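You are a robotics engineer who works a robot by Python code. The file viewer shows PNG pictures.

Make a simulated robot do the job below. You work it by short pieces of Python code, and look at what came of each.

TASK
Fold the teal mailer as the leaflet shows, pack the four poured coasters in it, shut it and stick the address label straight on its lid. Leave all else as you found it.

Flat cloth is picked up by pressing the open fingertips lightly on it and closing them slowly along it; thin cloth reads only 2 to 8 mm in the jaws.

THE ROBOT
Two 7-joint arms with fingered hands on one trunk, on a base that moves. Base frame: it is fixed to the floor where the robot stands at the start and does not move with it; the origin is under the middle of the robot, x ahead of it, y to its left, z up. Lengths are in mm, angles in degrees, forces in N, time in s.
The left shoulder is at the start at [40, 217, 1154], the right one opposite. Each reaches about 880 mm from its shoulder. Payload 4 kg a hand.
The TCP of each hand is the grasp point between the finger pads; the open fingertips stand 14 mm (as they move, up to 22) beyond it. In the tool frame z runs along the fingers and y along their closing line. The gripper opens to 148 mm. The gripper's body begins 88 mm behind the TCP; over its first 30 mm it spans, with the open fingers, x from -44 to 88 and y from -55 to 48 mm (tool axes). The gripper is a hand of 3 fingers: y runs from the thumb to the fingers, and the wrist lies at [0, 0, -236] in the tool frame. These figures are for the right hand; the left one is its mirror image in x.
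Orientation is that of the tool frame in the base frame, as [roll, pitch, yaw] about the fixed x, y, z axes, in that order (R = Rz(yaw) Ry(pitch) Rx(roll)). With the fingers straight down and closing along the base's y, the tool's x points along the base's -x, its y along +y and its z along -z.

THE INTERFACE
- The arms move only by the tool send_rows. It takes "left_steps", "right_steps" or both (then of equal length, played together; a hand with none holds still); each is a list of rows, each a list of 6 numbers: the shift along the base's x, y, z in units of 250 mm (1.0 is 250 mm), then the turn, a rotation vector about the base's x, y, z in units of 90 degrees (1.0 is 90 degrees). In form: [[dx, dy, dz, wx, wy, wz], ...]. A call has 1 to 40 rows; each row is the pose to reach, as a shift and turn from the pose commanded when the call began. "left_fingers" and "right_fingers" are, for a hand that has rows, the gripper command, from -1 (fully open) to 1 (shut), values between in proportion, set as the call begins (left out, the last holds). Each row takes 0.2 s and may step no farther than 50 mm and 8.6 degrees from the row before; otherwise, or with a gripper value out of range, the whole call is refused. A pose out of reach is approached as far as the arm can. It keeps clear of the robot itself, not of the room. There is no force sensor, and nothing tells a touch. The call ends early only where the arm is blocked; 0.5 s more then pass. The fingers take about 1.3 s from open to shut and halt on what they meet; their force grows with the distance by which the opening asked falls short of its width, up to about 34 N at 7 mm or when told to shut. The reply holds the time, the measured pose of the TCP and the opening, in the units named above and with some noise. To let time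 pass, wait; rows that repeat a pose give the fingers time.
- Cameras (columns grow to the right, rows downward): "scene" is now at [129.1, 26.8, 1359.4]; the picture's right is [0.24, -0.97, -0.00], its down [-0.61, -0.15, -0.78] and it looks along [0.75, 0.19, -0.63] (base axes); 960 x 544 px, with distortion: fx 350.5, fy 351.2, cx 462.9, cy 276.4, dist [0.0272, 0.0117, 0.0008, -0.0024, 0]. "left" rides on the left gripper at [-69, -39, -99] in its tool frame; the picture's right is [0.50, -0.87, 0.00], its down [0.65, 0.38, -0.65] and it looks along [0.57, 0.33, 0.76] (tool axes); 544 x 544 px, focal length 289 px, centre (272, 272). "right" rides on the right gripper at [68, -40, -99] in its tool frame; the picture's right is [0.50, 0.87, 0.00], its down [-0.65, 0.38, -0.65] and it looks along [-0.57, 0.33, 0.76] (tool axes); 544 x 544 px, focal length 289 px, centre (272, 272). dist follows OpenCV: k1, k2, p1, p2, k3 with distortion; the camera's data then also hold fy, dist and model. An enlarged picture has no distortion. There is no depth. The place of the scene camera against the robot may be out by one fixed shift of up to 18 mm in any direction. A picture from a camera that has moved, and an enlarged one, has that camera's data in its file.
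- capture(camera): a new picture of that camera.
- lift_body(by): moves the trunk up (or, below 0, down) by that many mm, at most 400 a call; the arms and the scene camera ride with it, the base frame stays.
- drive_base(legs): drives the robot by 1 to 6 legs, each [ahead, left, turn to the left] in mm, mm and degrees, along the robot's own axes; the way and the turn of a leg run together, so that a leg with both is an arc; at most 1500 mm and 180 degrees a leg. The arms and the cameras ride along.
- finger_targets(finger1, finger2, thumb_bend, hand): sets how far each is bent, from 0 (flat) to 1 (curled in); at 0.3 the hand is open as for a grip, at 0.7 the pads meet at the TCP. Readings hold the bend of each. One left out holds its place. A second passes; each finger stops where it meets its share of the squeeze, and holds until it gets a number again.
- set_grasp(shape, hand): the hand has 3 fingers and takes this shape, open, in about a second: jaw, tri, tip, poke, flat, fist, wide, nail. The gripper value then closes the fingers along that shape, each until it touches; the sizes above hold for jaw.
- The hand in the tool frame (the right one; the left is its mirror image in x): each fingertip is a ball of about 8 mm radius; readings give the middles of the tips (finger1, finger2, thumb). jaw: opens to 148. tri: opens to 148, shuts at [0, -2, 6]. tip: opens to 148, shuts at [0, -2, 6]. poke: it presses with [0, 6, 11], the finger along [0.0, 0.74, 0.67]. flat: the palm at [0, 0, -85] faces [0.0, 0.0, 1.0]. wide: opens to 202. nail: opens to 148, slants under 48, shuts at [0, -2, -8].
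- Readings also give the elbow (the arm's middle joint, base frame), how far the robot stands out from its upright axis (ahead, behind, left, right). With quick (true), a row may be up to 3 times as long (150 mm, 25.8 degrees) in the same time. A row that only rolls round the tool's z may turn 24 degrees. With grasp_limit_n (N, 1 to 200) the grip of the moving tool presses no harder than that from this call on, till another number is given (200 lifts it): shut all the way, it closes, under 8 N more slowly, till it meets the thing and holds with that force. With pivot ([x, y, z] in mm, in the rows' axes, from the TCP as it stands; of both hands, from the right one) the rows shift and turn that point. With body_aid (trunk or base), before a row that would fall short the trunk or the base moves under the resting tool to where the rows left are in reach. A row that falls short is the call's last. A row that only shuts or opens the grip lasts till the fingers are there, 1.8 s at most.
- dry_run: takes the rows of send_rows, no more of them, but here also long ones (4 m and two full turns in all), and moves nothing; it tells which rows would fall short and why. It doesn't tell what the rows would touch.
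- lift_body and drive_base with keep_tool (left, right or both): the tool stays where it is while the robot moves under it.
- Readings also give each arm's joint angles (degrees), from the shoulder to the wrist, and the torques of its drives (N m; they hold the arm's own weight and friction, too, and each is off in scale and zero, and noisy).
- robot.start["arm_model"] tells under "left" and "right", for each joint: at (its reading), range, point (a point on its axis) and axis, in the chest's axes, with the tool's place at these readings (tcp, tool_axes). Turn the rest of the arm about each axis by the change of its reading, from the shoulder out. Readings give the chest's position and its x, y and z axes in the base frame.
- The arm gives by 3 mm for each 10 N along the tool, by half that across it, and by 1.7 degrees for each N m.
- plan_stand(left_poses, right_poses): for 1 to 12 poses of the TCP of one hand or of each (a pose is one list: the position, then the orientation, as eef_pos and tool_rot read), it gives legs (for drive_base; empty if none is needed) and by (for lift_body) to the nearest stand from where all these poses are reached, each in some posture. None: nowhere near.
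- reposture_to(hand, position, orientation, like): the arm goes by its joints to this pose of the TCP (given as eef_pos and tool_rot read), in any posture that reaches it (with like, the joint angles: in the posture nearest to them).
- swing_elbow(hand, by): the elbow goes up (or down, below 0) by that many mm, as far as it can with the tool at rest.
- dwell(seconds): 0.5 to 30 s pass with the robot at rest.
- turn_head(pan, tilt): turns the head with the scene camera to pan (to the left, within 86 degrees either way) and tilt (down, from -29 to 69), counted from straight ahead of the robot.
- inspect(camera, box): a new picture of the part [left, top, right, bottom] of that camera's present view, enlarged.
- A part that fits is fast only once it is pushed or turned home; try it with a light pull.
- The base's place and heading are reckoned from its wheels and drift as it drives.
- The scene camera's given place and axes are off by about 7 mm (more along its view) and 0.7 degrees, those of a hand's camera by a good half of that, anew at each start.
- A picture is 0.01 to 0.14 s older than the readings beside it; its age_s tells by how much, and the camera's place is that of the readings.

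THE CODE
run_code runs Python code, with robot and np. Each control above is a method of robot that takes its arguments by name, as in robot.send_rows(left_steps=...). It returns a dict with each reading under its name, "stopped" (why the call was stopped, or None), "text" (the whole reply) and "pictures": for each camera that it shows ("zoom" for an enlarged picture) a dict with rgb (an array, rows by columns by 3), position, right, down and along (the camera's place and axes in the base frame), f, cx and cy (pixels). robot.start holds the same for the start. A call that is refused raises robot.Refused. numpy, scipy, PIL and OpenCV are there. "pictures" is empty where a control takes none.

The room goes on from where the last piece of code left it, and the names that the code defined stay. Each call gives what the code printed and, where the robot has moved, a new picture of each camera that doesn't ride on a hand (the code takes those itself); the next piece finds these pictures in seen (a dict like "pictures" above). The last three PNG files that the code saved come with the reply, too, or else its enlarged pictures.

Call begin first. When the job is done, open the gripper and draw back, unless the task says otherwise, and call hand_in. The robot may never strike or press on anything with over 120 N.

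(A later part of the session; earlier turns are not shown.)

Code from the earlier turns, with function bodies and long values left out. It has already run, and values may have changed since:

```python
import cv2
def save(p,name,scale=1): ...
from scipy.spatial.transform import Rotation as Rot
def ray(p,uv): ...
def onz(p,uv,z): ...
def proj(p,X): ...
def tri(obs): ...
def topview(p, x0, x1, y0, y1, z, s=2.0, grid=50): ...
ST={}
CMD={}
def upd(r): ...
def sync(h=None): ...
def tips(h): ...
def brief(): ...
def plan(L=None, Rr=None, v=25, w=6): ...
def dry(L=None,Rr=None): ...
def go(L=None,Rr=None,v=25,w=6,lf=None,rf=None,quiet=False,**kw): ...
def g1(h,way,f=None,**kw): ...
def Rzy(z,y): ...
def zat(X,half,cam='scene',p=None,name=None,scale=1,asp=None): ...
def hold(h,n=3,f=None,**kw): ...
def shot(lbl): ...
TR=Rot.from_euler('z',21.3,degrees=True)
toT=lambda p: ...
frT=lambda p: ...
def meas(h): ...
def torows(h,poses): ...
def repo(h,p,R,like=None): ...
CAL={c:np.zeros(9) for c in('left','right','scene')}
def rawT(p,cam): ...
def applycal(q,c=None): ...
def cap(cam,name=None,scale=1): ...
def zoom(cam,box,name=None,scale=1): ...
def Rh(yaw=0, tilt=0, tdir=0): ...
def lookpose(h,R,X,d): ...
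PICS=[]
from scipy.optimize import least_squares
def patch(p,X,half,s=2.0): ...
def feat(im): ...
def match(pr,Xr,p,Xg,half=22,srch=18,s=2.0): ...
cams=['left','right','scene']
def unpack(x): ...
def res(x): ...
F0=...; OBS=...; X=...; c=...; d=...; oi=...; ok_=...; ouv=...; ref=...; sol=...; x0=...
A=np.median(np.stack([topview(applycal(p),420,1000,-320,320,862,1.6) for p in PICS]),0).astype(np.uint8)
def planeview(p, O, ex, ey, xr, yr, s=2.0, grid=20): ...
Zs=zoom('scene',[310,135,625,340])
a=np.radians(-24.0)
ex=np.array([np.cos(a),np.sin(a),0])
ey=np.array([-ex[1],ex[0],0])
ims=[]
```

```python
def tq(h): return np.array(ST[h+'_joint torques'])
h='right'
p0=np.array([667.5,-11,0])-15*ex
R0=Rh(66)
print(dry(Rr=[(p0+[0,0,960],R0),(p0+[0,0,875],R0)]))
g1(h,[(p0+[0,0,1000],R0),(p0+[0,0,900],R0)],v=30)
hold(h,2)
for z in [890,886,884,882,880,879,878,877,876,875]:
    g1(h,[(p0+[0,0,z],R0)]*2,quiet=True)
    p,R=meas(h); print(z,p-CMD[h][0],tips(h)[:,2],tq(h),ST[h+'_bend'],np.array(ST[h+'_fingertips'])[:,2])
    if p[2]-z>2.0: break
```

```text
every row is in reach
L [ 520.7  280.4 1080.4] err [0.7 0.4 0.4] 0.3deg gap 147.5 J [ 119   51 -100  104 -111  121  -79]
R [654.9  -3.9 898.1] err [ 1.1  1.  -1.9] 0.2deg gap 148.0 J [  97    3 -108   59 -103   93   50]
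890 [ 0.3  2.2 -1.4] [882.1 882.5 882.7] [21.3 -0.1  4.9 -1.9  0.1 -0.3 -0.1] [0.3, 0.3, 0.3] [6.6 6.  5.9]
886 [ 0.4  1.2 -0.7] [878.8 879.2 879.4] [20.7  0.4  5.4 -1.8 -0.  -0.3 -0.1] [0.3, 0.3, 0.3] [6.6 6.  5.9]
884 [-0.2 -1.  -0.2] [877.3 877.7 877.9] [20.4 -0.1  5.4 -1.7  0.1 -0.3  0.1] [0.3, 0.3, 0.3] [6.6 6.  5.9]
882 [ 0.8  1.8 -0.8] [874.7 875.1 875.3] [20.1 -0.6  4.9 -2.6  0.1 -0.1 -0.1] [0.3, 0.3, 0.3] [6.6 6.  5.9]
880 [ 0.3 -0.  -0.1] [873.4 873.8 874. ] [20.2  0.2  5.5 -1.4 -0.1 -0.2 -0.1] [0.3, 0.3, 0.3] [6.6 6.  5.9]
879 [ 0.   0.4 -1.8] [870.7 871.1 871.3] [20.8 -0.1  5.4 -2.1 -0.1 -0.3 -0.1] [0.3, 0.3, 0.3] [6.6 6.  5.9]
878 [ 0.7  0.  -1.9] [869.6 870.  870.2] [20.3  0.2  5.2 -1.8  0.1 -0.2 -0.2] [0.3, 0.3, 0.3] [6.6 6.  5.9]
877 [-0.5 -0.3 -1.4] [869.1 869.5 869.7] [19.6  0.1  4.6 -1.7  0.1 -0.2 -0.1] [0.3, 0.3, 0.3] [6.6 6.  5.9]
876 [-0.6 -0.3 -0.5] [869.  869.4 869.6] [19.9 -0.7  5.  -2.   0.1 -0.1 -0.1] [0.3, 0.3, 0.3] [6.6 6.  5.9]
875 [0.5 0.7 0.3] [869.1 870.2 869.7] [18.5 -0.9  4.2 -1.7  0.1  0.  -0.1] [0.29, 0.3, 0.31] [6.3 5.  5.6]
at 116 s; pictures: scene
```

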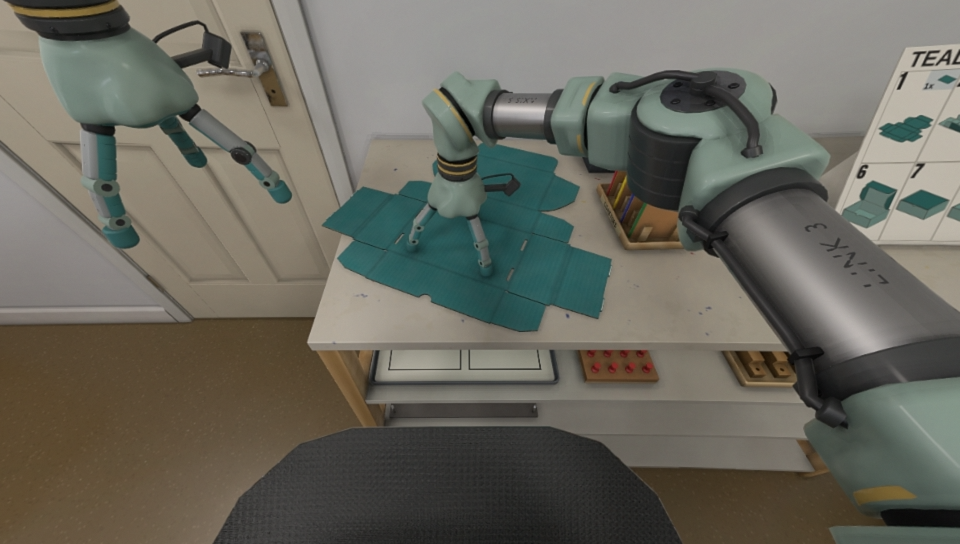

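```python
for z in [874,873,872]:
    g1(h,[(p0+[0,0,z],R0)]*2,quiet=True)
    p,R=meas(h); print(z,p-CMD[h][0],tips(h)[:,2],tq(h),ST[h+'_bend'],np.array(ST[h+'_fingertips'])[:,2])
print(ST['text'])
cap('right','a.png',1.5);
```

```text
874 [0.4 0.6 1.4] [869.5 869.3 868.9] [17.5  0.1  4.5 -1.1  0.1 -0.4 -0.1] [0.3, 0.3, 0.3] [5.9 6.1 6.5]
873 [0.5 1.  2.2] [869.2 869.  868.8] [17.2 -0.7  3.6 -2.2  0.  -0.3 -0.1] [0.29, 0.3, 0.3] [5.9 6.1 6.5]
872 [ 0.5 -0.   2.6] [869.  869.9 868.9] [16.9 -0.5  3.4 -1.2  0.1 -0.5 -0.1] [0.3, 0.3, 0.3] [5.7 4.6 5.7]
time_s: 118.4
left_eef_pos: [382.9, 450.3, 1080.6]
left_tool_rot: [-179.7, 0.0, -158.6]
left_finger_gap: 147.5
left_shape: jaw
left_bend: [0.3, 0.3, 0.3]
left_fingertips: [[-71.5, 40.9, 6.3], [71.9, 42.1, 5.5], [-0.1, -81.6, 5.7]]
left_joint angles: [118.7, 51.0, -100.1, 103.4, -111.0, 120.6, -78.7]
left_joint torques: [21.14, -3.9, 4.89, -1.49, -0.1, -0.02, 0.03]
left_elbow: [132.5, 564.0, 1269.4]
right_eef_pos: [611.4, 233.1, 874.6]
right_tool_rot: [-180.0, -0.1, -92.9]
right_finger_gap: 147.3
right_shape: jaw
right_bend: [0.3, 0.3, 0.3]
right_fingertips: [[71.4, 41.0, 5.7], [-70.7, 41.3, 4.6], [0.4, -82.7, 5.7]]
right_joint angles: [94.1, 2.5, -108.4, 58.6, -104.0, 91.3, 50.5]
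right_joint torques: [16.87, -0.46, 3.42, -1.24, 0.08, -0.48, -0.09]
right_elbow: [508.4, -22.3, 1170.3]
right joints allow a turn about the tool's z of: [140.0, -220.0]
trunk travel left (down, up): [-325.0, 181.0]
robot x, y, heading: [54.1, 20.0, 21.1]
stands out: [682.0, 276.0, 556.0, 280.0]
chest position: [58.9, 23.9, 1153.4]
chest axes: [[0.9341, 0.3571, -0.0039], [-0.3571, 0.9341, -0.0014], [0.0032, 0.0027, 1.0]]
head pan, tilt: [-0.1, 50.0]
at 118 s; pictures: scene, a.png
```

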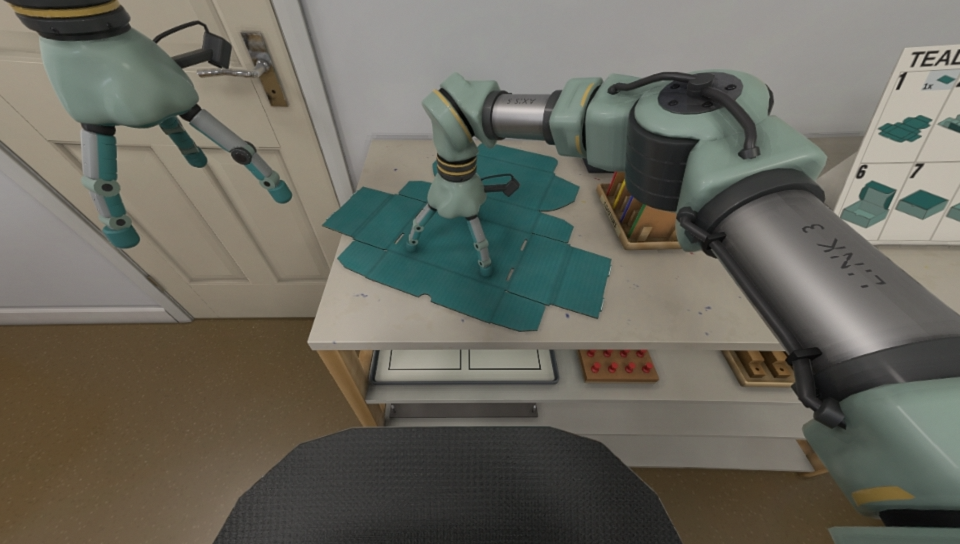

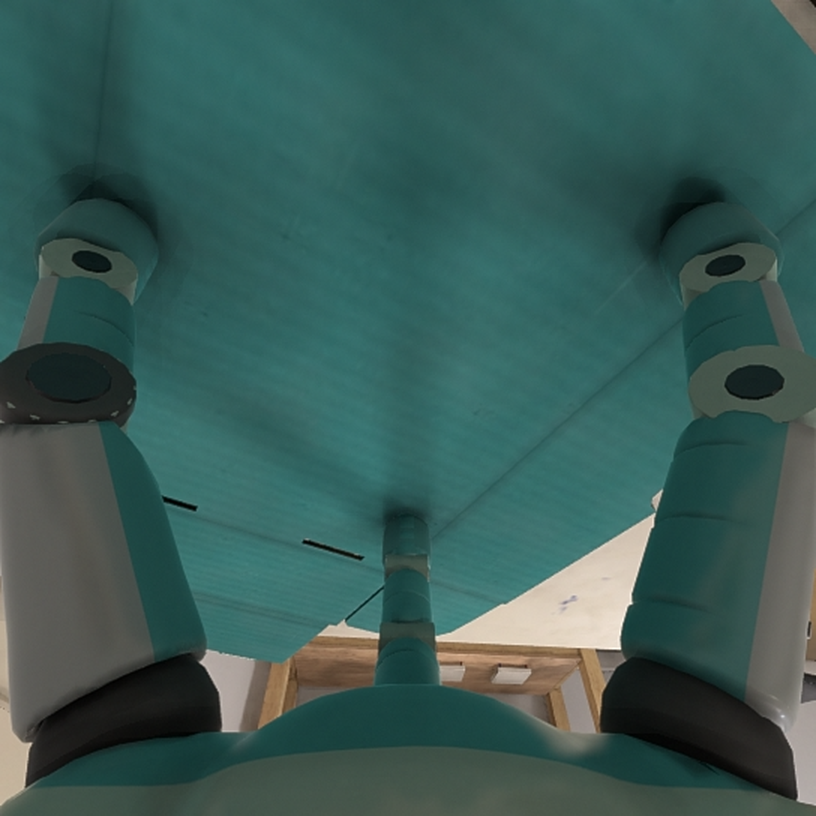

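```python
res_old=res
def res2(x):
    c_,d_,X_=unpack(x); return np.r_[res_old(x),(X_[:,2].mean()-860.7)*np.ones(30)/1.0]
sol=least_squares(res2,sol.x,loss='huber',f_scale=2,max_nfev=30)
c,d,X=unpack(sol.x); np.set_printoptions(precision=2); print(c,X[:,2].mean()); np.set_printoptions(precision=1)
for k in cams: CAL[k]=c[k].copy()
LM=X.copy(); print(LM[[5,6,8,18]]); print(LM[:4],LM[:4].mean(0))
ZT=859.3; ZB=861.3
p1=np.array([545-15,135,872.])
print(dry(Rr=[(p1,Rh(90))]))
```

```text
{'left': array([ 5.2 , -4.78,  6.26,  0.01,  0.27, -0.05,  0.  ,  0.  ,  0.  ]), 'right': array([-0.51, -0.65, -5.42, -0.23,  0.27, -0.11,  0.  ,  0.  ,  0.  ]), 'scene': array([ 5.58,  2.13, 10.83,  0.5 ,  0.42,  0.02,  0.  ,  0.  ,  0.  ])} 860.8190584978155
[[922.9 142.2 859.1]
 [545.7 154.5 860.2]
 [479.1 -11.3 860.2]
 [456.4 220.6 859.4]]
[[ 754.5   74.4  861.2]
 [ 678.6  106.6  862.2]
 [ 666.8 -139.4  859.6]
 [ 591.7 -101.7  859.6]] [672.9 -15.  860.6]
every row is in reach
at 118 s; pictures: scene
```

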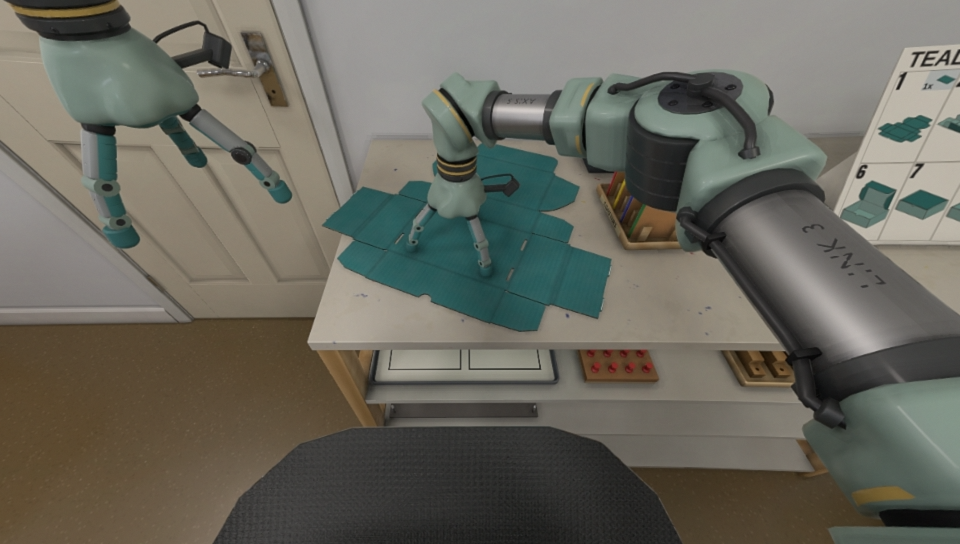

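```python
g1('right',[([590,60,872],Rh(90))],v=10,w=2.5)
print(tq('right'))
```

```text
L [ 520.6  280.4 1080.4] err [0.6 0.4 0.4] 0.3deg gap 147.5 J [ 119   51 -100  103 -111  121  -79]
R [591.6  59.1 874.6] err [ 1.6 -0.9  2.6] 0.4deg gap 146.3 J [  96   -1 -108   71 -105   89   43]
[15.4 -2.4  4.7 -0.4  0.7 -0.2 -0.2]
at 121 s; pictures: scene
```

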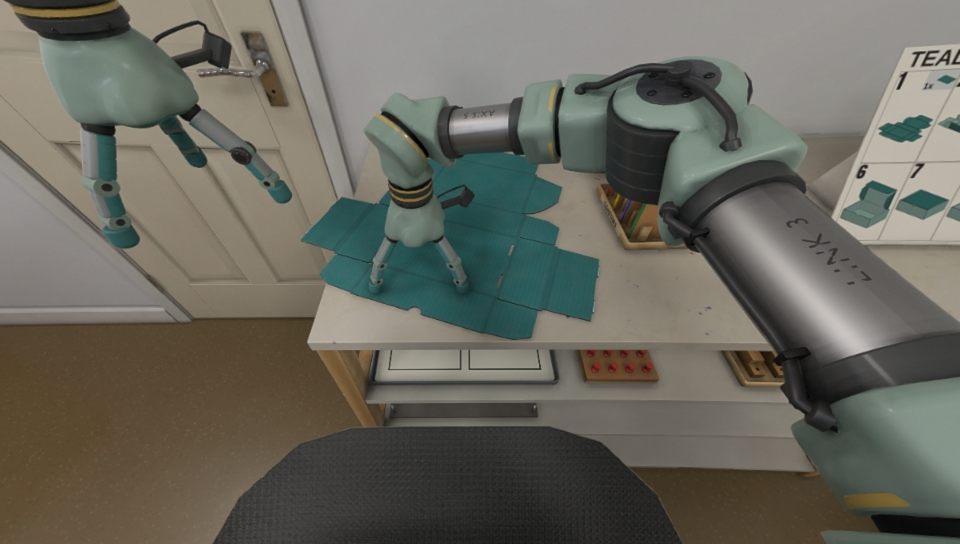

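```python
# panel: parent, hinge point (flat coords), outward dir, outline
def mir(P,s): return [(x,y*s) for x,y in P]
PAN={'base':(None,None,None,[(-76.5,-117.5),(76.5,-117.5),(76.5,117.5),(-76.5,117.5)]),
'F':('base',(-76.5,0),(-1,0),[(-76.5,-115.5),(-76.5,115.5),(-149,115.5),(-149,11),(-138,0),(-149,-11),(-149,-115.5)]),
'B':('base',(76.5,0),(1,0),[(76.5,-115.5),(76.5,115.5),(148,115.5),(148,-115.5)]),
'lid':('B',(148,0),(1,0),[(148,-107),(148,107),(295.5,107),(295.5,-107)]),
'tuck':('lid',(295.5,0),(1,0),[(295.5,-102),(295.5,102),(345,102),(357,96),(362,85),(362,-85),(357,-96),(345,-102)])}
for n,s in(('L',1),('R',-1)):
    PAN['eF'+n]=('F',(0,115*s),(0,s),mir([(-79,115),(-79,184),(-83,187),(-131,187),(-145,161),(-147,115)],s))
    PAN['eB'+n]=('B',(0,115*s),(0,s),mir([(79,115),(79,184),(83,187),(130,187),(142,162),(145,115)],s))
    PAN['o'+n]=('base',(0,117.5*s),(0,s),mir([(-77.5,117.5),(77.5,117.5),(77.5,191),(-77.5,191)],s))
    PAN['s'+n]=('o'+n,(0,191*s),(0,s),mir([(-74,191),(74,191),(74,198),(-74,198)],s))
    PAN['i'+n]=('s'+n,(0,198*s),(0,s),mir([(-74,198),(74,198),(71,268.5),(-71,268.5)],s))
    PAN['d'+n]=('lid',(0,107*s),(0,s),mir([(149,107),(154,122),(166,138),(188,156),(212,170),(267,170),(289,107)],s))
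BOX=dict(x=672,y=-14,yaw=-24.,**{k:0. for k in PAN if k!='base'})
def frames(b):
    R=Rot.from_euler('z',b['yaw'],degrees=True).as_matrix(); Fm={'base':(R,np.array([b['x'],b['y'],b.get('z',ZB-1)]))}
    for k,(par,hp,o,_) in PAN.items():
        if par is None: continue
        Rp,tp=Fm[par]; ax=np.array([o[1],-o[0],0.]); Rl=Rot.from_rotvec(ax*np.radians(b[k])).as_matrix(); hp3=np.array([hp[0],hp[1],0.])
        Fm[k]=(Rp@Rl,tp+Rp@(hp3-Rl@hp3))
    return Fm
def ppt(k,X,Y,n=0,b=None,**ov):
    b=dict(b or BOX,**ov); R,t=frames(b)[k]; return R@np.array([X,Y,n],float)+t
def outlines(b):
    Fm=frames(b); out={k:np.c_[np.array(PAN[k][3],float),np.zeros(len(PAN[k][3]))]@Fm[k][0].T+Fm[k][1] for k in PAN}
    for i,(sx,sy) in enumerate([(1,1),(1,-1),(-1,1),(-1,-1)]):
        out['slot%d'%i]=np.array([[25*sx,109.5*sy,0],[56*sx,109.5*sy,0],[56*sx,113.5*sy,0],[25*sx,113.5*sy,0]])@Fm['base'][0].T+Fm['base'][1]
    return out
def overlay(p,b=None,name=None,scale=1.5,only=None,gamma=.75):
    b=b or BOX; im=cv2.resize(p['rgb'],None,fx=scale,fy=scale,interpolation=cv2.INTER_CUBIC); im=(255*(im/255.)**gamma).astype(np.uint8)
    for k,P3 in outlines(b).items():
        if only and k not in only: continue
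        if ((P3-p['position'])@p['along']).min()<15: continue
        uv=(proj(p,P3)+.5)*scale-.5
        cv2.polylines(im,[np.round(uv*8).astype(np.int32)],True,(255,60,60),1,cv2.LINE_AA,3)
    if name: save(im,name)
    return im
def fit(obs,free,b=None,scale=1.5,prior=None,show=True):
    # obs: (picture,panel,X,Y,u,v) with u,v in the scaled picture
    b=dict(b or BOX)
    def r(x):
        bb=dict(b,**dict(zip(free,x))); o=[(proj(p,ppt(k,X,Y,b=bb))[0]+.5)*scale-.5-np.array([u,v]) for p,k,X,Y,u,v in obs]
        return np.r_[np.ravel(o),(x-x0)*0.02]
    x0=np.array([b.get(k,ZB-1) for k in free],float); s=least_squares(r,x0,loss='soft_l1',f_scale=3)
    b.update({k:round(float(v),1) for k,v in zip(free,s.x)})
    if show: print({k:b[k] for k in free},'res',np.round(np.linalg.norm(s.fun[:2*len(obs)].reshape(-1,2),axis=1)).astype(int))
    return b
Z=zoom('scene',[290,150,620,350]); overlay(Z,name='a.png');
```

```text
at 121 s; pictures: a.png
```

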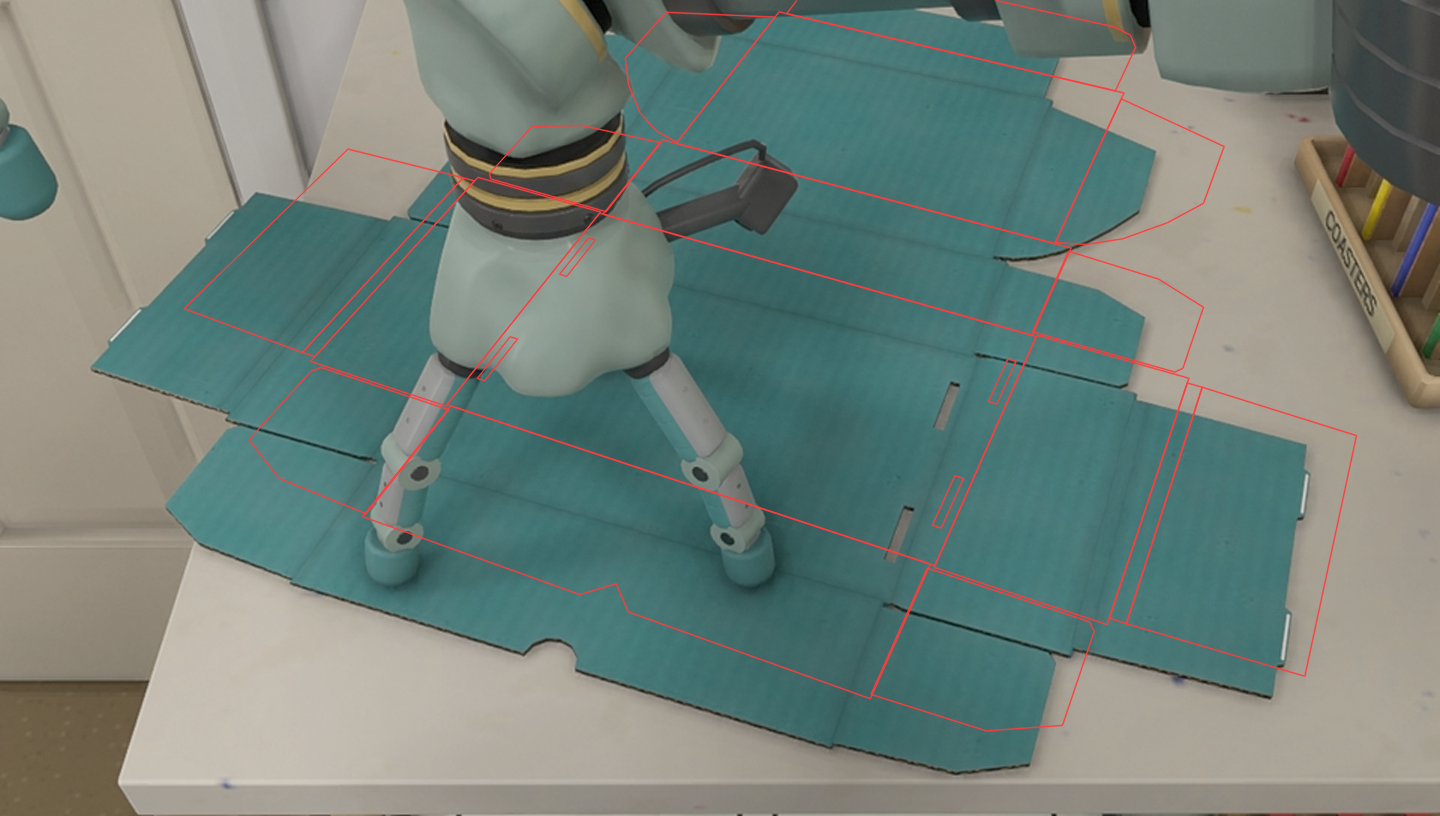

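```python
BOX=fit([(Z,'iL',-71,268.5,93,370),(Z,'iL',71,268.5,257,193),(Z,'iR',-71,-268.5,1272,696),(Z,'iR',71,-268.5,1306,445),(Z,'F',-149,115.5,291,582),(Z,'F',-149,-115.5,832,746),(Z,'dR',267,-170,1155,151),(Z,'base',76.5,-117.5,978,353)],['x','y','yaw'])
print(onz(Z,(119/1.5,781/1.5),ZT), ST['right_fingertips'],ST['right_bend'])
```

```text
{'x': 647.5, 'y': 14.0, 'yaw': -20.1} res [3 3 4 3 5 1 4 5]
[455.6 221.4 859.3] [[71.0, 42.0, 5.5], [-71.1, 41.5, 6.5], [0.7, -81.4, 6.1]] [0.3, 0.3, 0.31]
at 121 s; pictures: none, as the robot has not moved
```

```python
def az(a,el=0): a,el=np.radians([a,el]); return np.array([np.cos(a)*np.cos(el),np.sin(a)*np.cos(el),np.sin(el)])
G=ppt('iL',-50,248); print(G)
for up in(1,-1):
    R=Rzy(az(-45),[0,0,up]); R2=Rzy(az(-25),[0,0,up])
    pre=G-az(-45)*80
    print(up,dry(L=[(pre+[0,40,100],R),(pre,R),(G,R),([495,383,G[2]],R2)]))
```

```text
[685.8 264.1 860.3]
1 every row is in reach
-1 every row is in reach
at 121 s; pictures: scene
```

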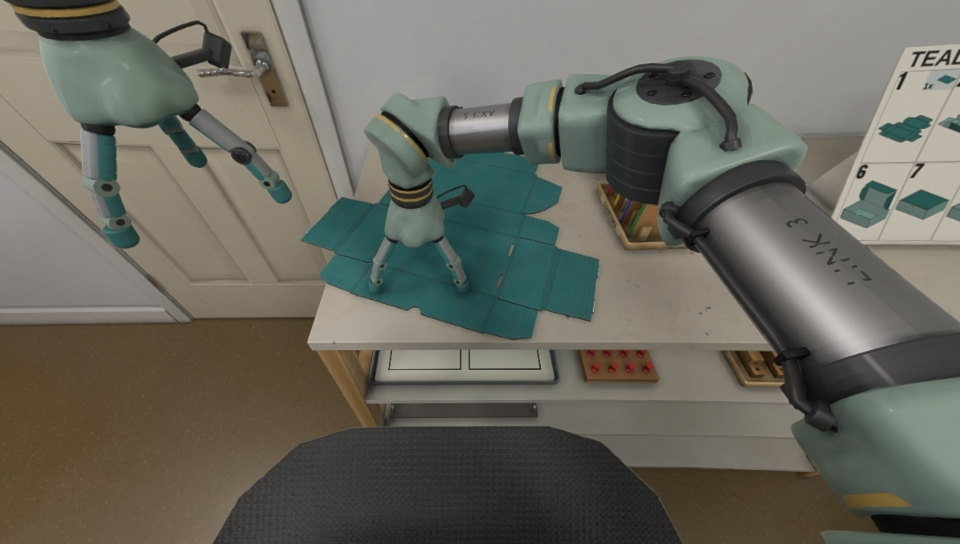

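```python
R=Rzy(az(-45),[0,0,-1]); Gp=G+[0,0,-1.5]-az(-45)*4
pre=Gp-az(-45)*70
go(L=[(pre+[-20,60,120],R),(pre,R)],lf=0.35,v=30,w=7)
hold('left',2)
overlay(cap('left'),name='a.png',scale=1.5);
```

```text
L [634.3 315.5 858.9] err [ 0.9 -0.9  0.1] 0.2deg gap 47.9 J [  34   62  -63   79    9   45 -150]
R [590.4  59.3 875.5] err [ 0.4 -0.7  3.5] 0.4deg gap 147.3 J [  95   -1 -108   71 -105   89   43]
at 127 s; pictures: scene, a.png
```

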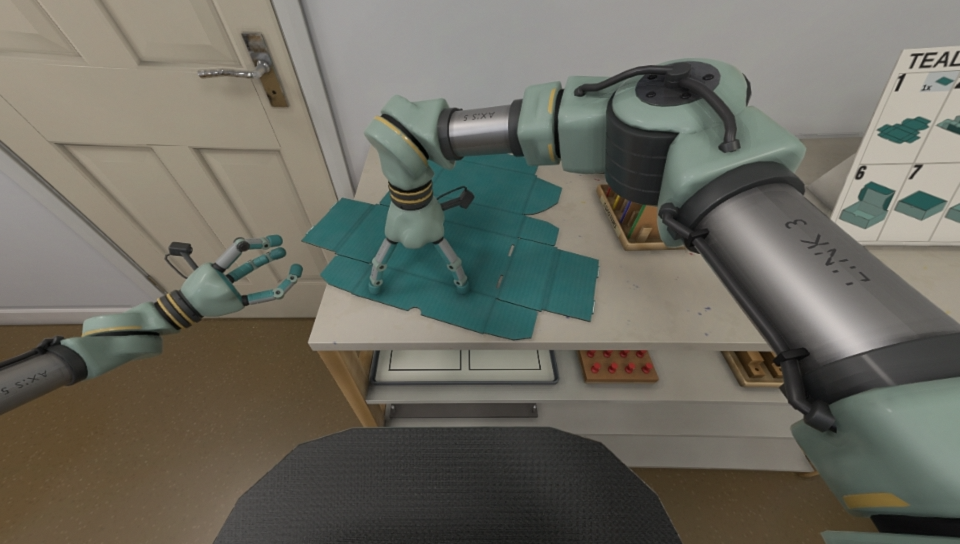

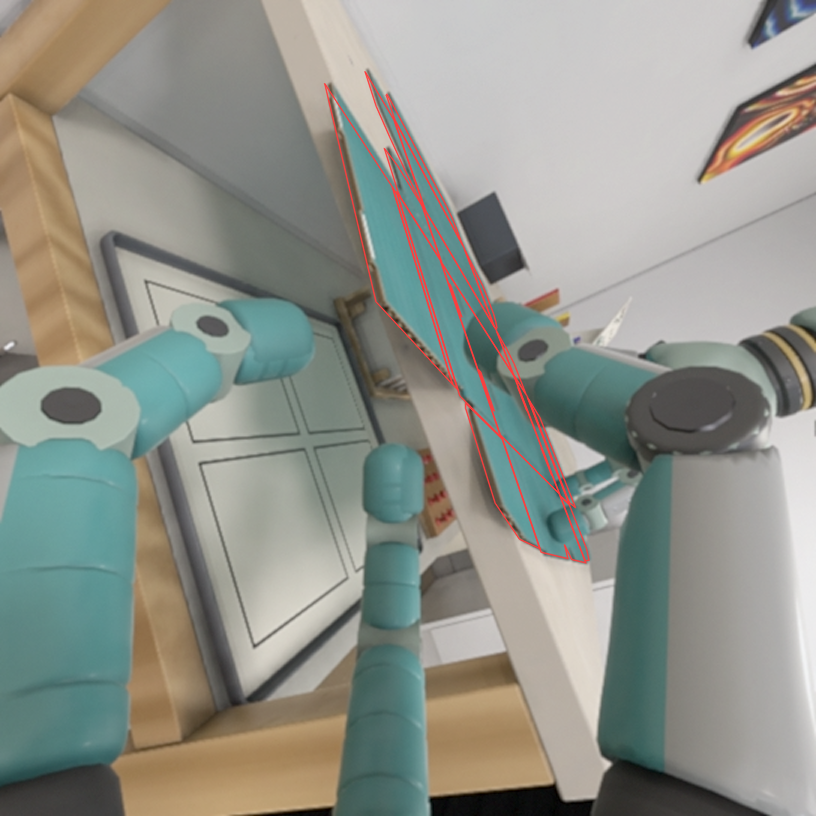

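```python
go(L=[(Gp,R)],v=15,quiet=True)
hold('left',6,f=1,grasp_limit_n=20); brief(); print(ST['left_fingertips'])
go(Rr=[(CMD['right'][0]+[0,0,40],None),([520,-150,1000],Rh(90))],v=25,quiet=True)
def rigid(h,b0,b1,n=6):
    p,R=CMD[h]; out=[]
    for t in np.linspace(0,1,n+1)[1:]:
        dR=Rot.from_euler('z',(b1[2]-b0[2])*t,degrees=True); c0=np.array([b0[0],b0[1],0.]); c1=c0+(np.array([b1[0],b1[1],0.])-c0)*t
        out.append((c1+dR.apply(p-c0),dR*R))
    return out
go(L=rigid('left',(647.5,14,-20.1),(580,90,-3)),v=12)
BOX.update(x=580,y=90,yaw=-3)
Z=zoom('scene',[200,150,600,390]); overlay(Z,name='a.png');
```

```text
L [685.2 265.7 861.1] err [ 2.3 -1.2  2.3] 0.2deg gap 3.3 J [  42   54  -67   75    9   39 -147]
R [590.   59.5 875.6] err [ 0.  -0.5  3.6] 0.3deg gap 147.6 J [  96   -1 -108   71 -105   89   43]
[[-4.6, 4.6, 5.4], [6.3, 4.1, 4.8], [0.3, -9.2, 5.2]]
L [539.2 342.3 859.5] err [-0.3  0.2  0.7] 0.2deg gap 3.1 J [ -17   55   -8  106   10   18 -151]
R [ 518.7 -150.2 1001.8] err [-1.3 -0.2  1.8] 0.3deg gap 146.6 J [ 114   34 -107  108 -102   97   40]
at 139 s; pictures: scene, a.png
```

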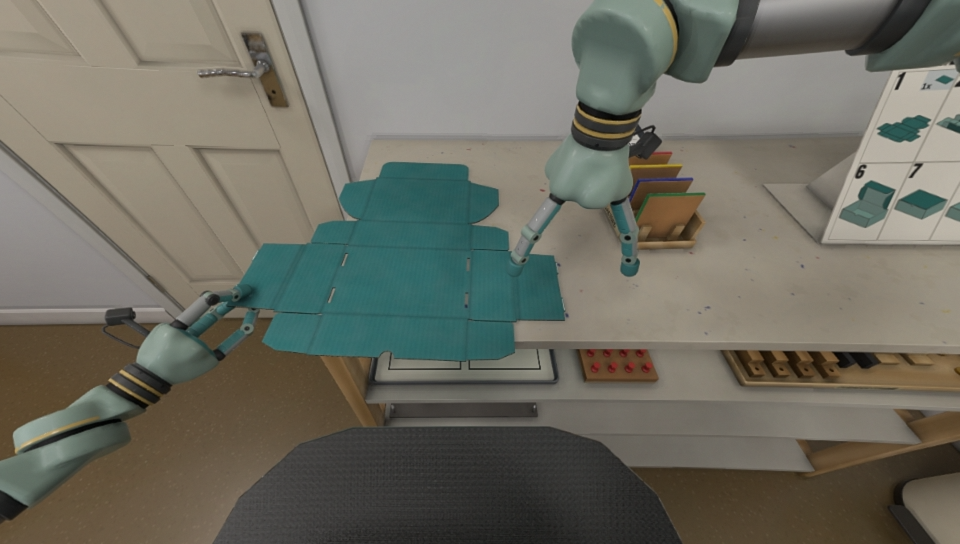

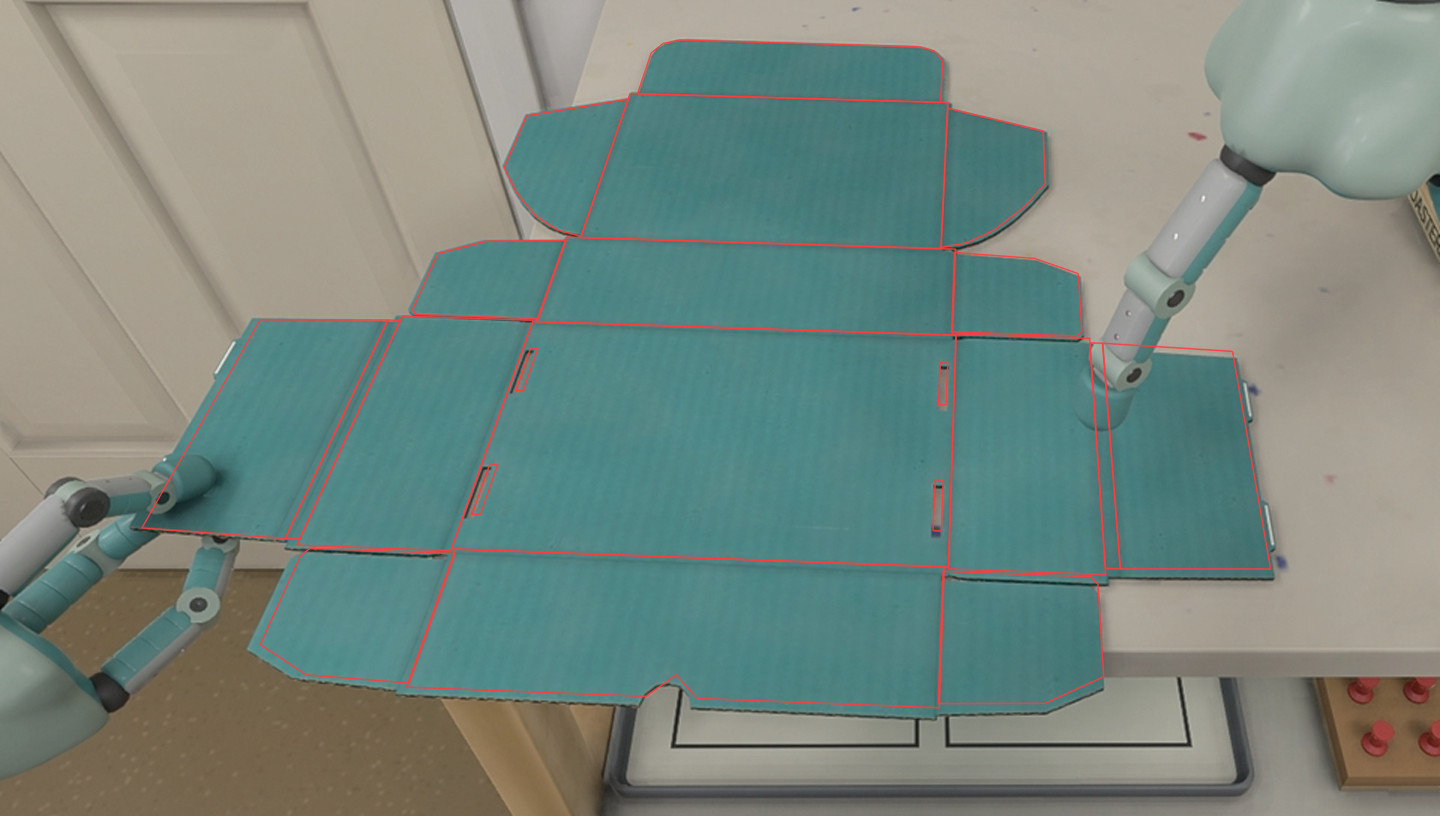

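```python
sc=1.008
PAN={k:(v[0],None if v[1] is None else (v[1][0]*sc,v[1][1]*sc),v[2],[(a*sc,b*sc) for a,b in v[3]]) for k,v in PAN.items()}
w=rigid('left',(580,90,-3),(552,107,15))
print(dry(L=w))
go(L=w,v=10)
BOX.update(x=551,y=107,yaw=15)
Z=zoom('scene',[150,150,600,410]); overlay(Z,name='a.png');
```

```text
every row is in reach
L [436.  332.8 862.3] err [ 0.4 -1.5  3.5] 0.2deg gap 3.0 J [ -39   30   12  128    1    2 -151]
R [ 518.9 -150.6 1001.6] err [-1.1 -0.6  1.6] 0.4deg gap 146.6 J [ 114   34 -107  108 -102   97   40]
at 142 s; pictures: scene, a.png
```

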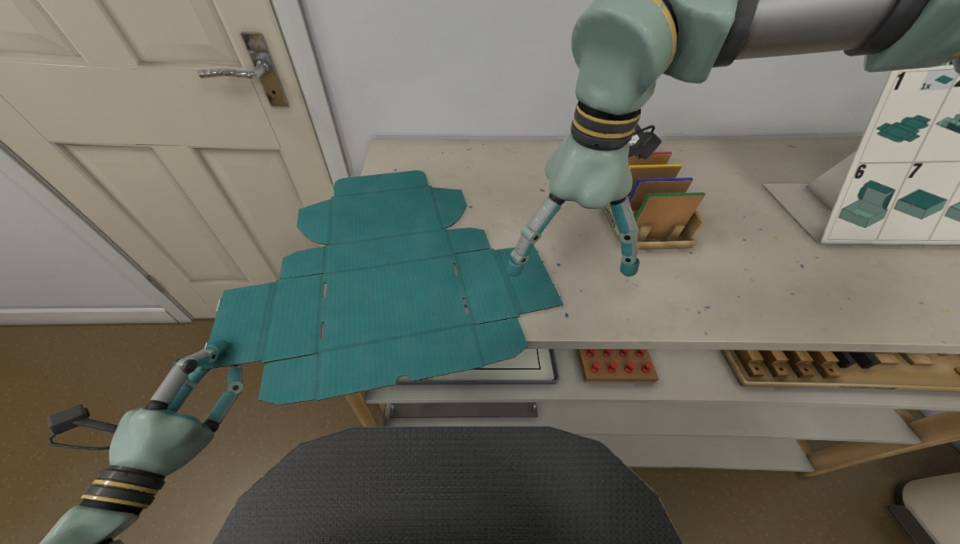

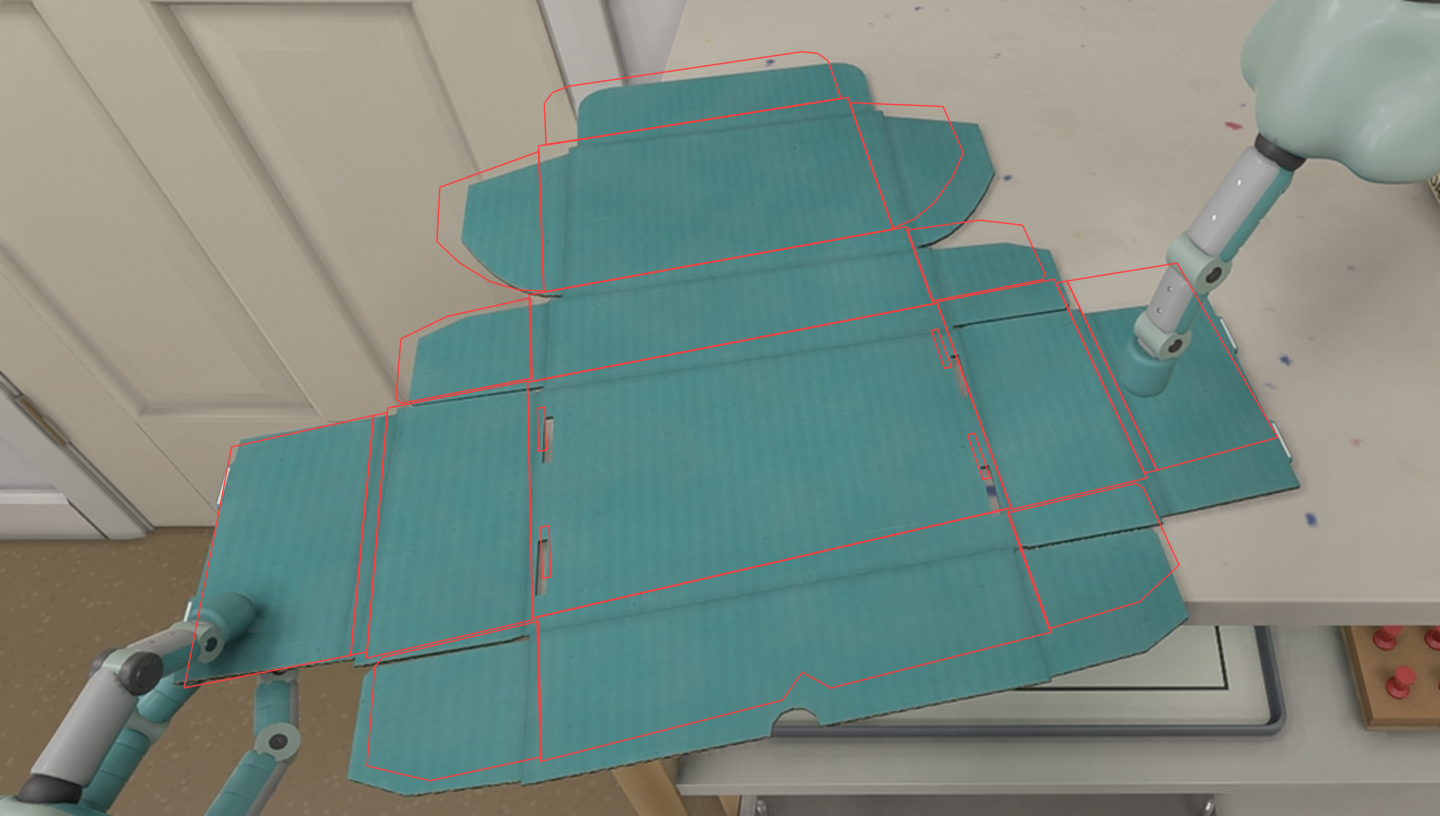

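```python
def S(P): return [(p,k,X*sc,Y*sc,u,v) for p,k,X,Y,u,v in P]
BOX=fit(S([(Z,'iL',71,268.5,240,440),(Z,'iR',-71,-268.5,1299,486),(Z,'F',-149,115.5,524,783),(Z,'F',-149,-115.5,1052,680),(Z,'dR',267,-170,978,124),(Z,'base',76.5,-117.5,955,326),(Z,'dL',267,170,469,186),(Z,'lid',295.5,-107,882,112)]),['x','y','yaw'])
print(ppt('B',138,104),ppt('B',138,116),ppt('F',-138,0),ppt('base',-77,-118),ppt('base',-77,118))
```

```text
{'x': 536.3, 'y': 101.2, 'yaw': 11.4} res [6 1 1 2 1 2 1 1]
[651.  230.4 860.3] [648.6 242.2 860.3] [401.   73.9 860.3] [484.1 -29.7 860.3] [437.5 201.7 860.3]
at 142 s; pictures: none, as the robot has not moved
```

```python
def fdir(h,f):
    s=1 if h=='right' else -1; c=np.cos(np.pi/6)
    return np.array({'f1':(c*s,.5,0),'f2':(-c*s,.5,0),'th':(0,-1,0),'cam':(c*s,-.5,0)}[f],float)
def Rf(h,z,f,d):
    # tool z along z, finger f's radial direction as near as may be to d
    return Rzy(z,d)*Rzy([0,0,1],fdir(h,f)).inv()
BT=[0,.1,.2,.3,.5,.7,.8,.9,1.0]
FK=np.array([[78,-54,102,-28,112,-13],[75,-50,96,-22,104,-6],[71,-46,88,-16,94,0],[66,-42,80,-10,82,6],[57,-38,52,-9,44.5,6],[40,-36,19,-8,7,6],[36,-35,7,-15,-9,-6],[32,-36,-2,-24,-21,-22],[28,-37,-10,-35,-28,-41]],float)
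def fk(b): return np.array([np.interp(b,BT,FK[:,i]) for i in range(6)]).reshape(3,2)
def tipl(h,f,b): r,z=fk(b)[2]; return fdir(h,f)*r+[0,0,z]
def hsph(h,B):
    out=[]
    for f,b in zip(('f1','f2','th'),B):
        J=np.vstack([[39,-86],fk(b)]); P=J[:,:1]*fdir(h,f)+J[:,1:]*np.array([0,0,1.])
        for i,(n,r) in enumerate([(5,10.5),(3,10),(2,9)]):
            for t in np.arange(n)/n: out.append((f+'pmd'[i],P[i]+(P[i+1]-P[i])*t,11.5 if (i==1 and t==0) else r))
        out.append((f+'T',P[3],8))
    for a in np.radians(np.arange(0,360,30)):
        for r,z in((36,-98),(32,-120),(22,-140)): out.append(('palm',np.array([r*np.cos(a),r*np.sin(a),z]),12))
    for z in(-160,-185,-210,-240): out.append(('wrist',np.array([0,0,z]),36 if z>-200 else 45))
    cd=fdir(h,'cam')
    for r,z,q in((86,-110,17),(58,-114,9),(72,-114,9),(82,-130,6)): out.append(('cam',cd*r+[0,0,z],q))
    return [o[0] for o in out],np.array([o[1] for o in out]),np.array([o[2] for o in out])
def dpoly(Q,poly):
    poly=np.array(poly); a=poly; b=np.roll(poly,-1,0); d=b-a
    t=np.clip(((Q[:,None,:2]-a)*d).sum(2)/(d*d).sum(1),0,1); e=np.linalg.norm(Q[:,None,:2]-a-t[...,None]*d,axis=2).min(1)
    c=((a[:,1]>Q[:,1:2])!=(b[:,1]>Q[:,1:2]))&(Q[:,:1]<a[:,0]+(Q[:,1:2]-a[:,1])*d[:,0]/np.where(d[:,1]==0,1e-9,d[:,1]))
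    e[c.sum(1)%2==1]=0; return np.hypot(e,Q[:,2])
OBST={'table':([456,-1200,ZT-26],[1065,221,ZT]),'leg':([456,165,0],[520,221,ZT]),'rack':([645,-455,ZT],[845,-318,ZT+112]),'disp':([895,-430,ZT],[1020,-305,ZT+75])}
def clear(h,p,R,B,b=None,thr=6,skip=()):
    b=b or BOX; N,P,r=hsph(h,B); W=p+R.apply(P); Fm=frames(b); out={}
    for k in PAN:
        d=dpoly((W-Fm[k][1])@Fm[k][0],PAN[k][3])-r-1
        for i in np.where(d<thr)[0]: out[(k,N[i])]=min(out.get((k,N[i]),99),d[i])
    for k,(lo,hi) in OBST.items():
        d=np.linalg.norm(np.maximum(0,np.maximum(np.array(lo)-W,W-np.array(hi))),axis=1)-r
        for i in np.where(d<thr)[0]: out[(k,N[i])]=min(out.get((k,N[i]),99),d[i])
    return ' '.join('%s/%s:%.0f'%(k[0],k[1],v) for k,v in out.items() if k not in skip)
def bv(v,k='base',b=None,**ov): return frames(dict(b or BOX,**ov))[k][0]@np.array(v,float)
def shut(h,X,R): return np.array(X)-R.apply([0,0,6.]),R
def probe(h,X,R,f='f2',b=0.3): return np.array(X)-R.apply(tipl(h,f,b)),R
B1=dict(BOX,x=544,y=111)
RH=Rf('right',az(B1['yaw']+50,-38),'f1',[0,0,1]); PH=shut('right',ppt('base',-25,-25,1+8+3,b=B1),RH)
print(PH[0],dry(Rr=[(PH[0]+[0,0,60],RH),PH]))
def backpose(t,b):
    R=Rf('left',bv([0,-1,0],b=b),'f2',bv([0,0,1],'B',b=b,B=t)); return probe('left',ppt('B',136,103,-9,b=b,B=t),R)
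for t in(0,20,45,70,90,115,135):
    p,R=backpose(t,B1); print(t,p,'L:',clear('left',p,R,[.7,.3,.7],dict(B1,B=t)),' R:',clear('right',*PH,[.7]*3,dict(B1,B=t)))
pl=lambda p,R:[float(x) for x in np.r_[frT(p),(TR*R).as_euler('xyz',degrees=True)]]
print(robot.plan_stand(left_poses=[pl(*backpose(t,B1)) for t in(0,45,90,135)],right_poses=[pl(*PH)]*4)['text'])
```

```text
[522.2  77.4 876. ] every row is in reach
0 [655.8 244.7 769.3] L: B/f2d:0 B/f2T:0 eBL/f2m:5 eBL/f2d:1  R: base/f2m:5 base/f2d:1 base/f2T:0 base/thm:5 base/thd:1 base/thT:0 table/f2d:3 table/f2T:2 table/thd:3 table/thT:2
20 [682.8 250.2 794.9] L: B/f2d:0 B/f2T:-0 eBL/f2m:5 eBL/f2d:1  R: base/f2m:5 base/f2d:1 base/f2T:0 base/thm:5 base/thd:1 base/thT:0 table/f2d:3 table/f2T:2 table/thd:3 table/thT:2
45 [701.9 254.  837.6] L: B/f2d:0 B/f2T:-0 eBL/f2m:5 eBL/f2d:1  R: base/f2m:5 base/f2d:1 base/f2T:0 base/thm:5 base/thd:1 base/thT:0 table/f2d:3 table/f2T:2 table/thd:3 table/thT:2
70 [701.6 254.  884.5] L: B/f2d:0 B/f2T:0 eBL/f2m:5 eBL/f2d:1  R: base/f2m:5 base/f2d:1 base/f2T:0 base/thm:5 base/thd:1 base/thT:0 table/f2d:3 table/f2T:2 table/thd:3 table/thT:2
90 [687.3 251.1 919.2] L: B/f2d:0 B/f2T:0 eBL/f2m:5 eBL/f2d:1  R: base/f2m:5 base/f2d:1 base/f2T:0 base/thm:5 base/thd:1 base/thT:0 table/f2d:3 table/f2T:2 table/thd:3 table/thT:2
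115 [654.5 244.5 952.1] L: B/f2d:0 B/f2T:0 eBL/f2m:5 eBL/f2d:1  R: base/f2m:5 base/f2d:1 base/f2T:0 base/thm:5 base/thd:1 base/thT:0 table/f2d:3 table/f2T:2 table/thd:3 table/thT:2
135 [620.3 237.6 966.3] L: B/f2d:0 B/f2T:0 eBL/f2m:5 eBL/f2d:1  R: base/f2m:5 base/f2d:1 base/f2T:0 base/thm:5 base/thd:1 base/thT:0 table/f2d:3 table/f2T:2 table/thd:3 table/thT:2
legs: [[75.0, 150.0, 0.0]]
by: -200.0
at 142 s; pictures: scene
```

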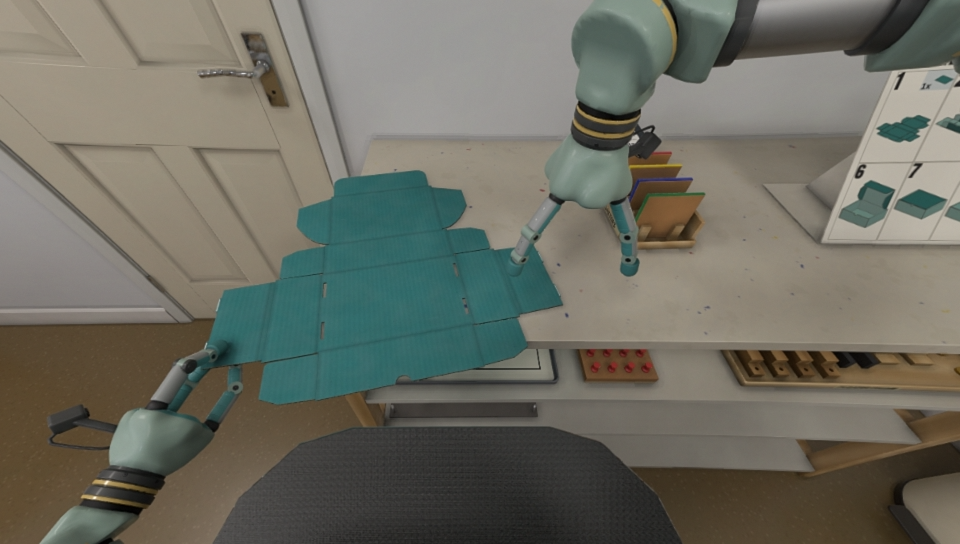

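```python
AM=robot.start['arm_model']
def rodr(a,t):
    K=np.array([[0,-a[2],a[1]],[a[2],0,-a[0]],[-a[1],a[0],0]]); return np.eye(3)+np.sin(t)*K+(1-np.cos(t))*K@K
AX={h:np.array(AM[h]['axis'])/np.linalg.norm(AM[h]['axis'],axis=1)[:,None] for h in AM}
def chest(dz=0,dxy=(0,0)):
    A=np.array(ST['chest axes']); Rc=A.T if (A[0][1]>0) else A
    return toT(ST['chest position'])+[dxy[0],dxy[1],dz],TR.inv().as_matrix()@Rc
def armfk(h,q):
    m=AM[h]; R=np.eye(3);t=np.zeros(3); pts=[];axs=[]
    for i in range(7):
        a=AX[h][i];p=np.array(m['point'][i]); pts.append(R@p+t); axs.append(R@a)
        Ri=rodr(a,np.radians(q[i]-m['at'][i])); t=t+R@(p-Ri@p); R=R@Ri
    return R@np.array(m['tcp'])+t,R@np.array(m['tool_axes']).T,np.array(pts),np.array(axs)
for h in AM:
    cp,cR=chest(); p,R,pts,_=armfk(h,ST[h+'_joint angles']); print(cp+cR@p-meas(h)[0],np.degrees((Rot.from_matrix(cR@R)*meas(h)[1].inv()).magnitude()),cp+cR@pts[3],toT(ST[h+'_elbow']))
print(ST['chest axes'])
def ik(h,p,R,q0,dz=0,dxy=(0,0),it=60):
    cp,cR=chest(dz,dxy); pt=cR.T@(np.array(p)-cp); Rt=cR.T@R.as_matrix(); q=np.array(q0,float); lim=np.array(AM[h]['range'],float)
    for _ in range(it):
        pp,RR,pts,axs=armfk(h,q); e=np.r_[pt-pp,Rot.from_matrix(Rt@RR.T).as_rotvec()*300]
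        if np.linalg.norm(e)<.5: break
        J=np.vstack([np.cross(axs,pp-pts).T,axs.T*300])*np.pi/180
        free=np.ones(7)
        for _ in range(2):
            Jf=J*free; dq=Jf.T@np.linalg.solve(Jf@Jf.T+0.05*np.eye(6),e)
            free[((q<=lim[:,0]+2.01)&(dq<0))|((q>=lim[:,1]-2.01)&(dq>0))]=0
        dq*=min(1,15/np.abs(dq).max()); q=np.clip(q+dq,lim[:,0]+2,lim[:,1]-2)
    return q,np.linalg.norm(e)
def ikpath(h,poses,q0=None,dz=0,dxy=(0,0),show=True):
    q=ST[h+'_joint angles'] if q0 is None else q0; out=[]
    for p,R in poses:
        q,e=ik(h,p,R,q,dz,dxy); out.append((q,e))
        if show: print(np.round(q).astype(int),'%.0f'%e)
    return out
for dz in(-100,-170):
    print(dz); ikpath('left',[backpose(t,B1) for t in(0,30,60,90,115,135)],q0=[42,54,-67,75,9,39,-147],dz=dz)
```

```text
[-4.2  0.4  0.4] 0.29265712961586654 [-76.7 402.8 890.7] [-74.3 400.8 889.8]
[-4.4 -0.2  1.3] 0.5017223971677442 [ 389.5 -398.8 1273.8] [ 393.3 -399.4 1272.9]
[[0.9341, 0.3571, -0.0027], [-0.3571, 0.9341, -0.0006], [0.0023, 0.0015, 1.0]]
-100
[  67   35 -119   27   -5  110  -41] 0
[ 66  26 -95   5 -33 125 -66] 10
[ 72  30 -94  11 -34 120 -89] 2
[  75   45  -87   44  -28   95 -102] 0
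[  74   54  -81   63  -27   82 -117] 0
[  71   60  -76   76  -26   74 -131] 0
-170
[  79   44 -121   49   -1   96  -33] 0
[  79   39 -114   34   -9  105  -57] 0
[  84   40 -109   35  -14  103  -79] 0
[  89   48 -104   51  -15   91  -99] 0
[  91   56  -99   66  -16   80 -115] 0
[  90   62  -94   79  -17   72 -129] 0
at 142 s; pictures: none, as the robot has not moved
```

```python
go(L=[(CMD['left'][0]+[8,10,0],None)],v=6,quiet=True)
hold('left',5,f=0.3)
p,R=CMD['left']
go(L=[(p+[-25,50,0],None),(p+[40,140,10],Rzy(az(-35),[0,0,-1])),([600,470,870],Rzy(az(-60),[0,0,-1]))],Rr=[(None,None),(None,None),([480,-100,980],RH)],rf=1,v=25)
r=upd(robot.lift_body(by=-170,keep_tool='both')); print(r['stopped']); brief(); print(ST['trunk travel left (down, up)'])
upd(robot.turn_head(pan=12,tilt=42))
BOX.update(B1)
P=cap('scene'); Z=zat(ppt('base',30,0),165,p=P); overlay(Z,name='a.png');
```

```text
!! None ['left hand out of reach, approached as far as the arm can: row 37 (row 37: the arm is stretched; short by 5.0 mm and 1.0 degrees)']
L [593.3 471.2 870.5] err [-6.7  1.2  0.5] 2.2deg gap 50.3 J [  48   48  -45    9  -67  128 -161]
R [ 480.6 -104.9  978.2] err [ 0.6 -4.9 -1.8] 6.5deg gap 0.0 J [  31   18    0  136 -162  141  174]
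None
L [593.2 471.2 870.5] err [-0.1  0.   0. ] 0.0deg gap 50.3 J [  48   48  -45    9  -67  128 -161]
R [ 480.5 -104.6  978.2] err [-0.1  0.3  0. ] 0.4deg gap 0.0 J [  31   18    0  136 -163  141  174]
[-325.0, 181.0]
at 156 s; pictures: scene, a.png
```

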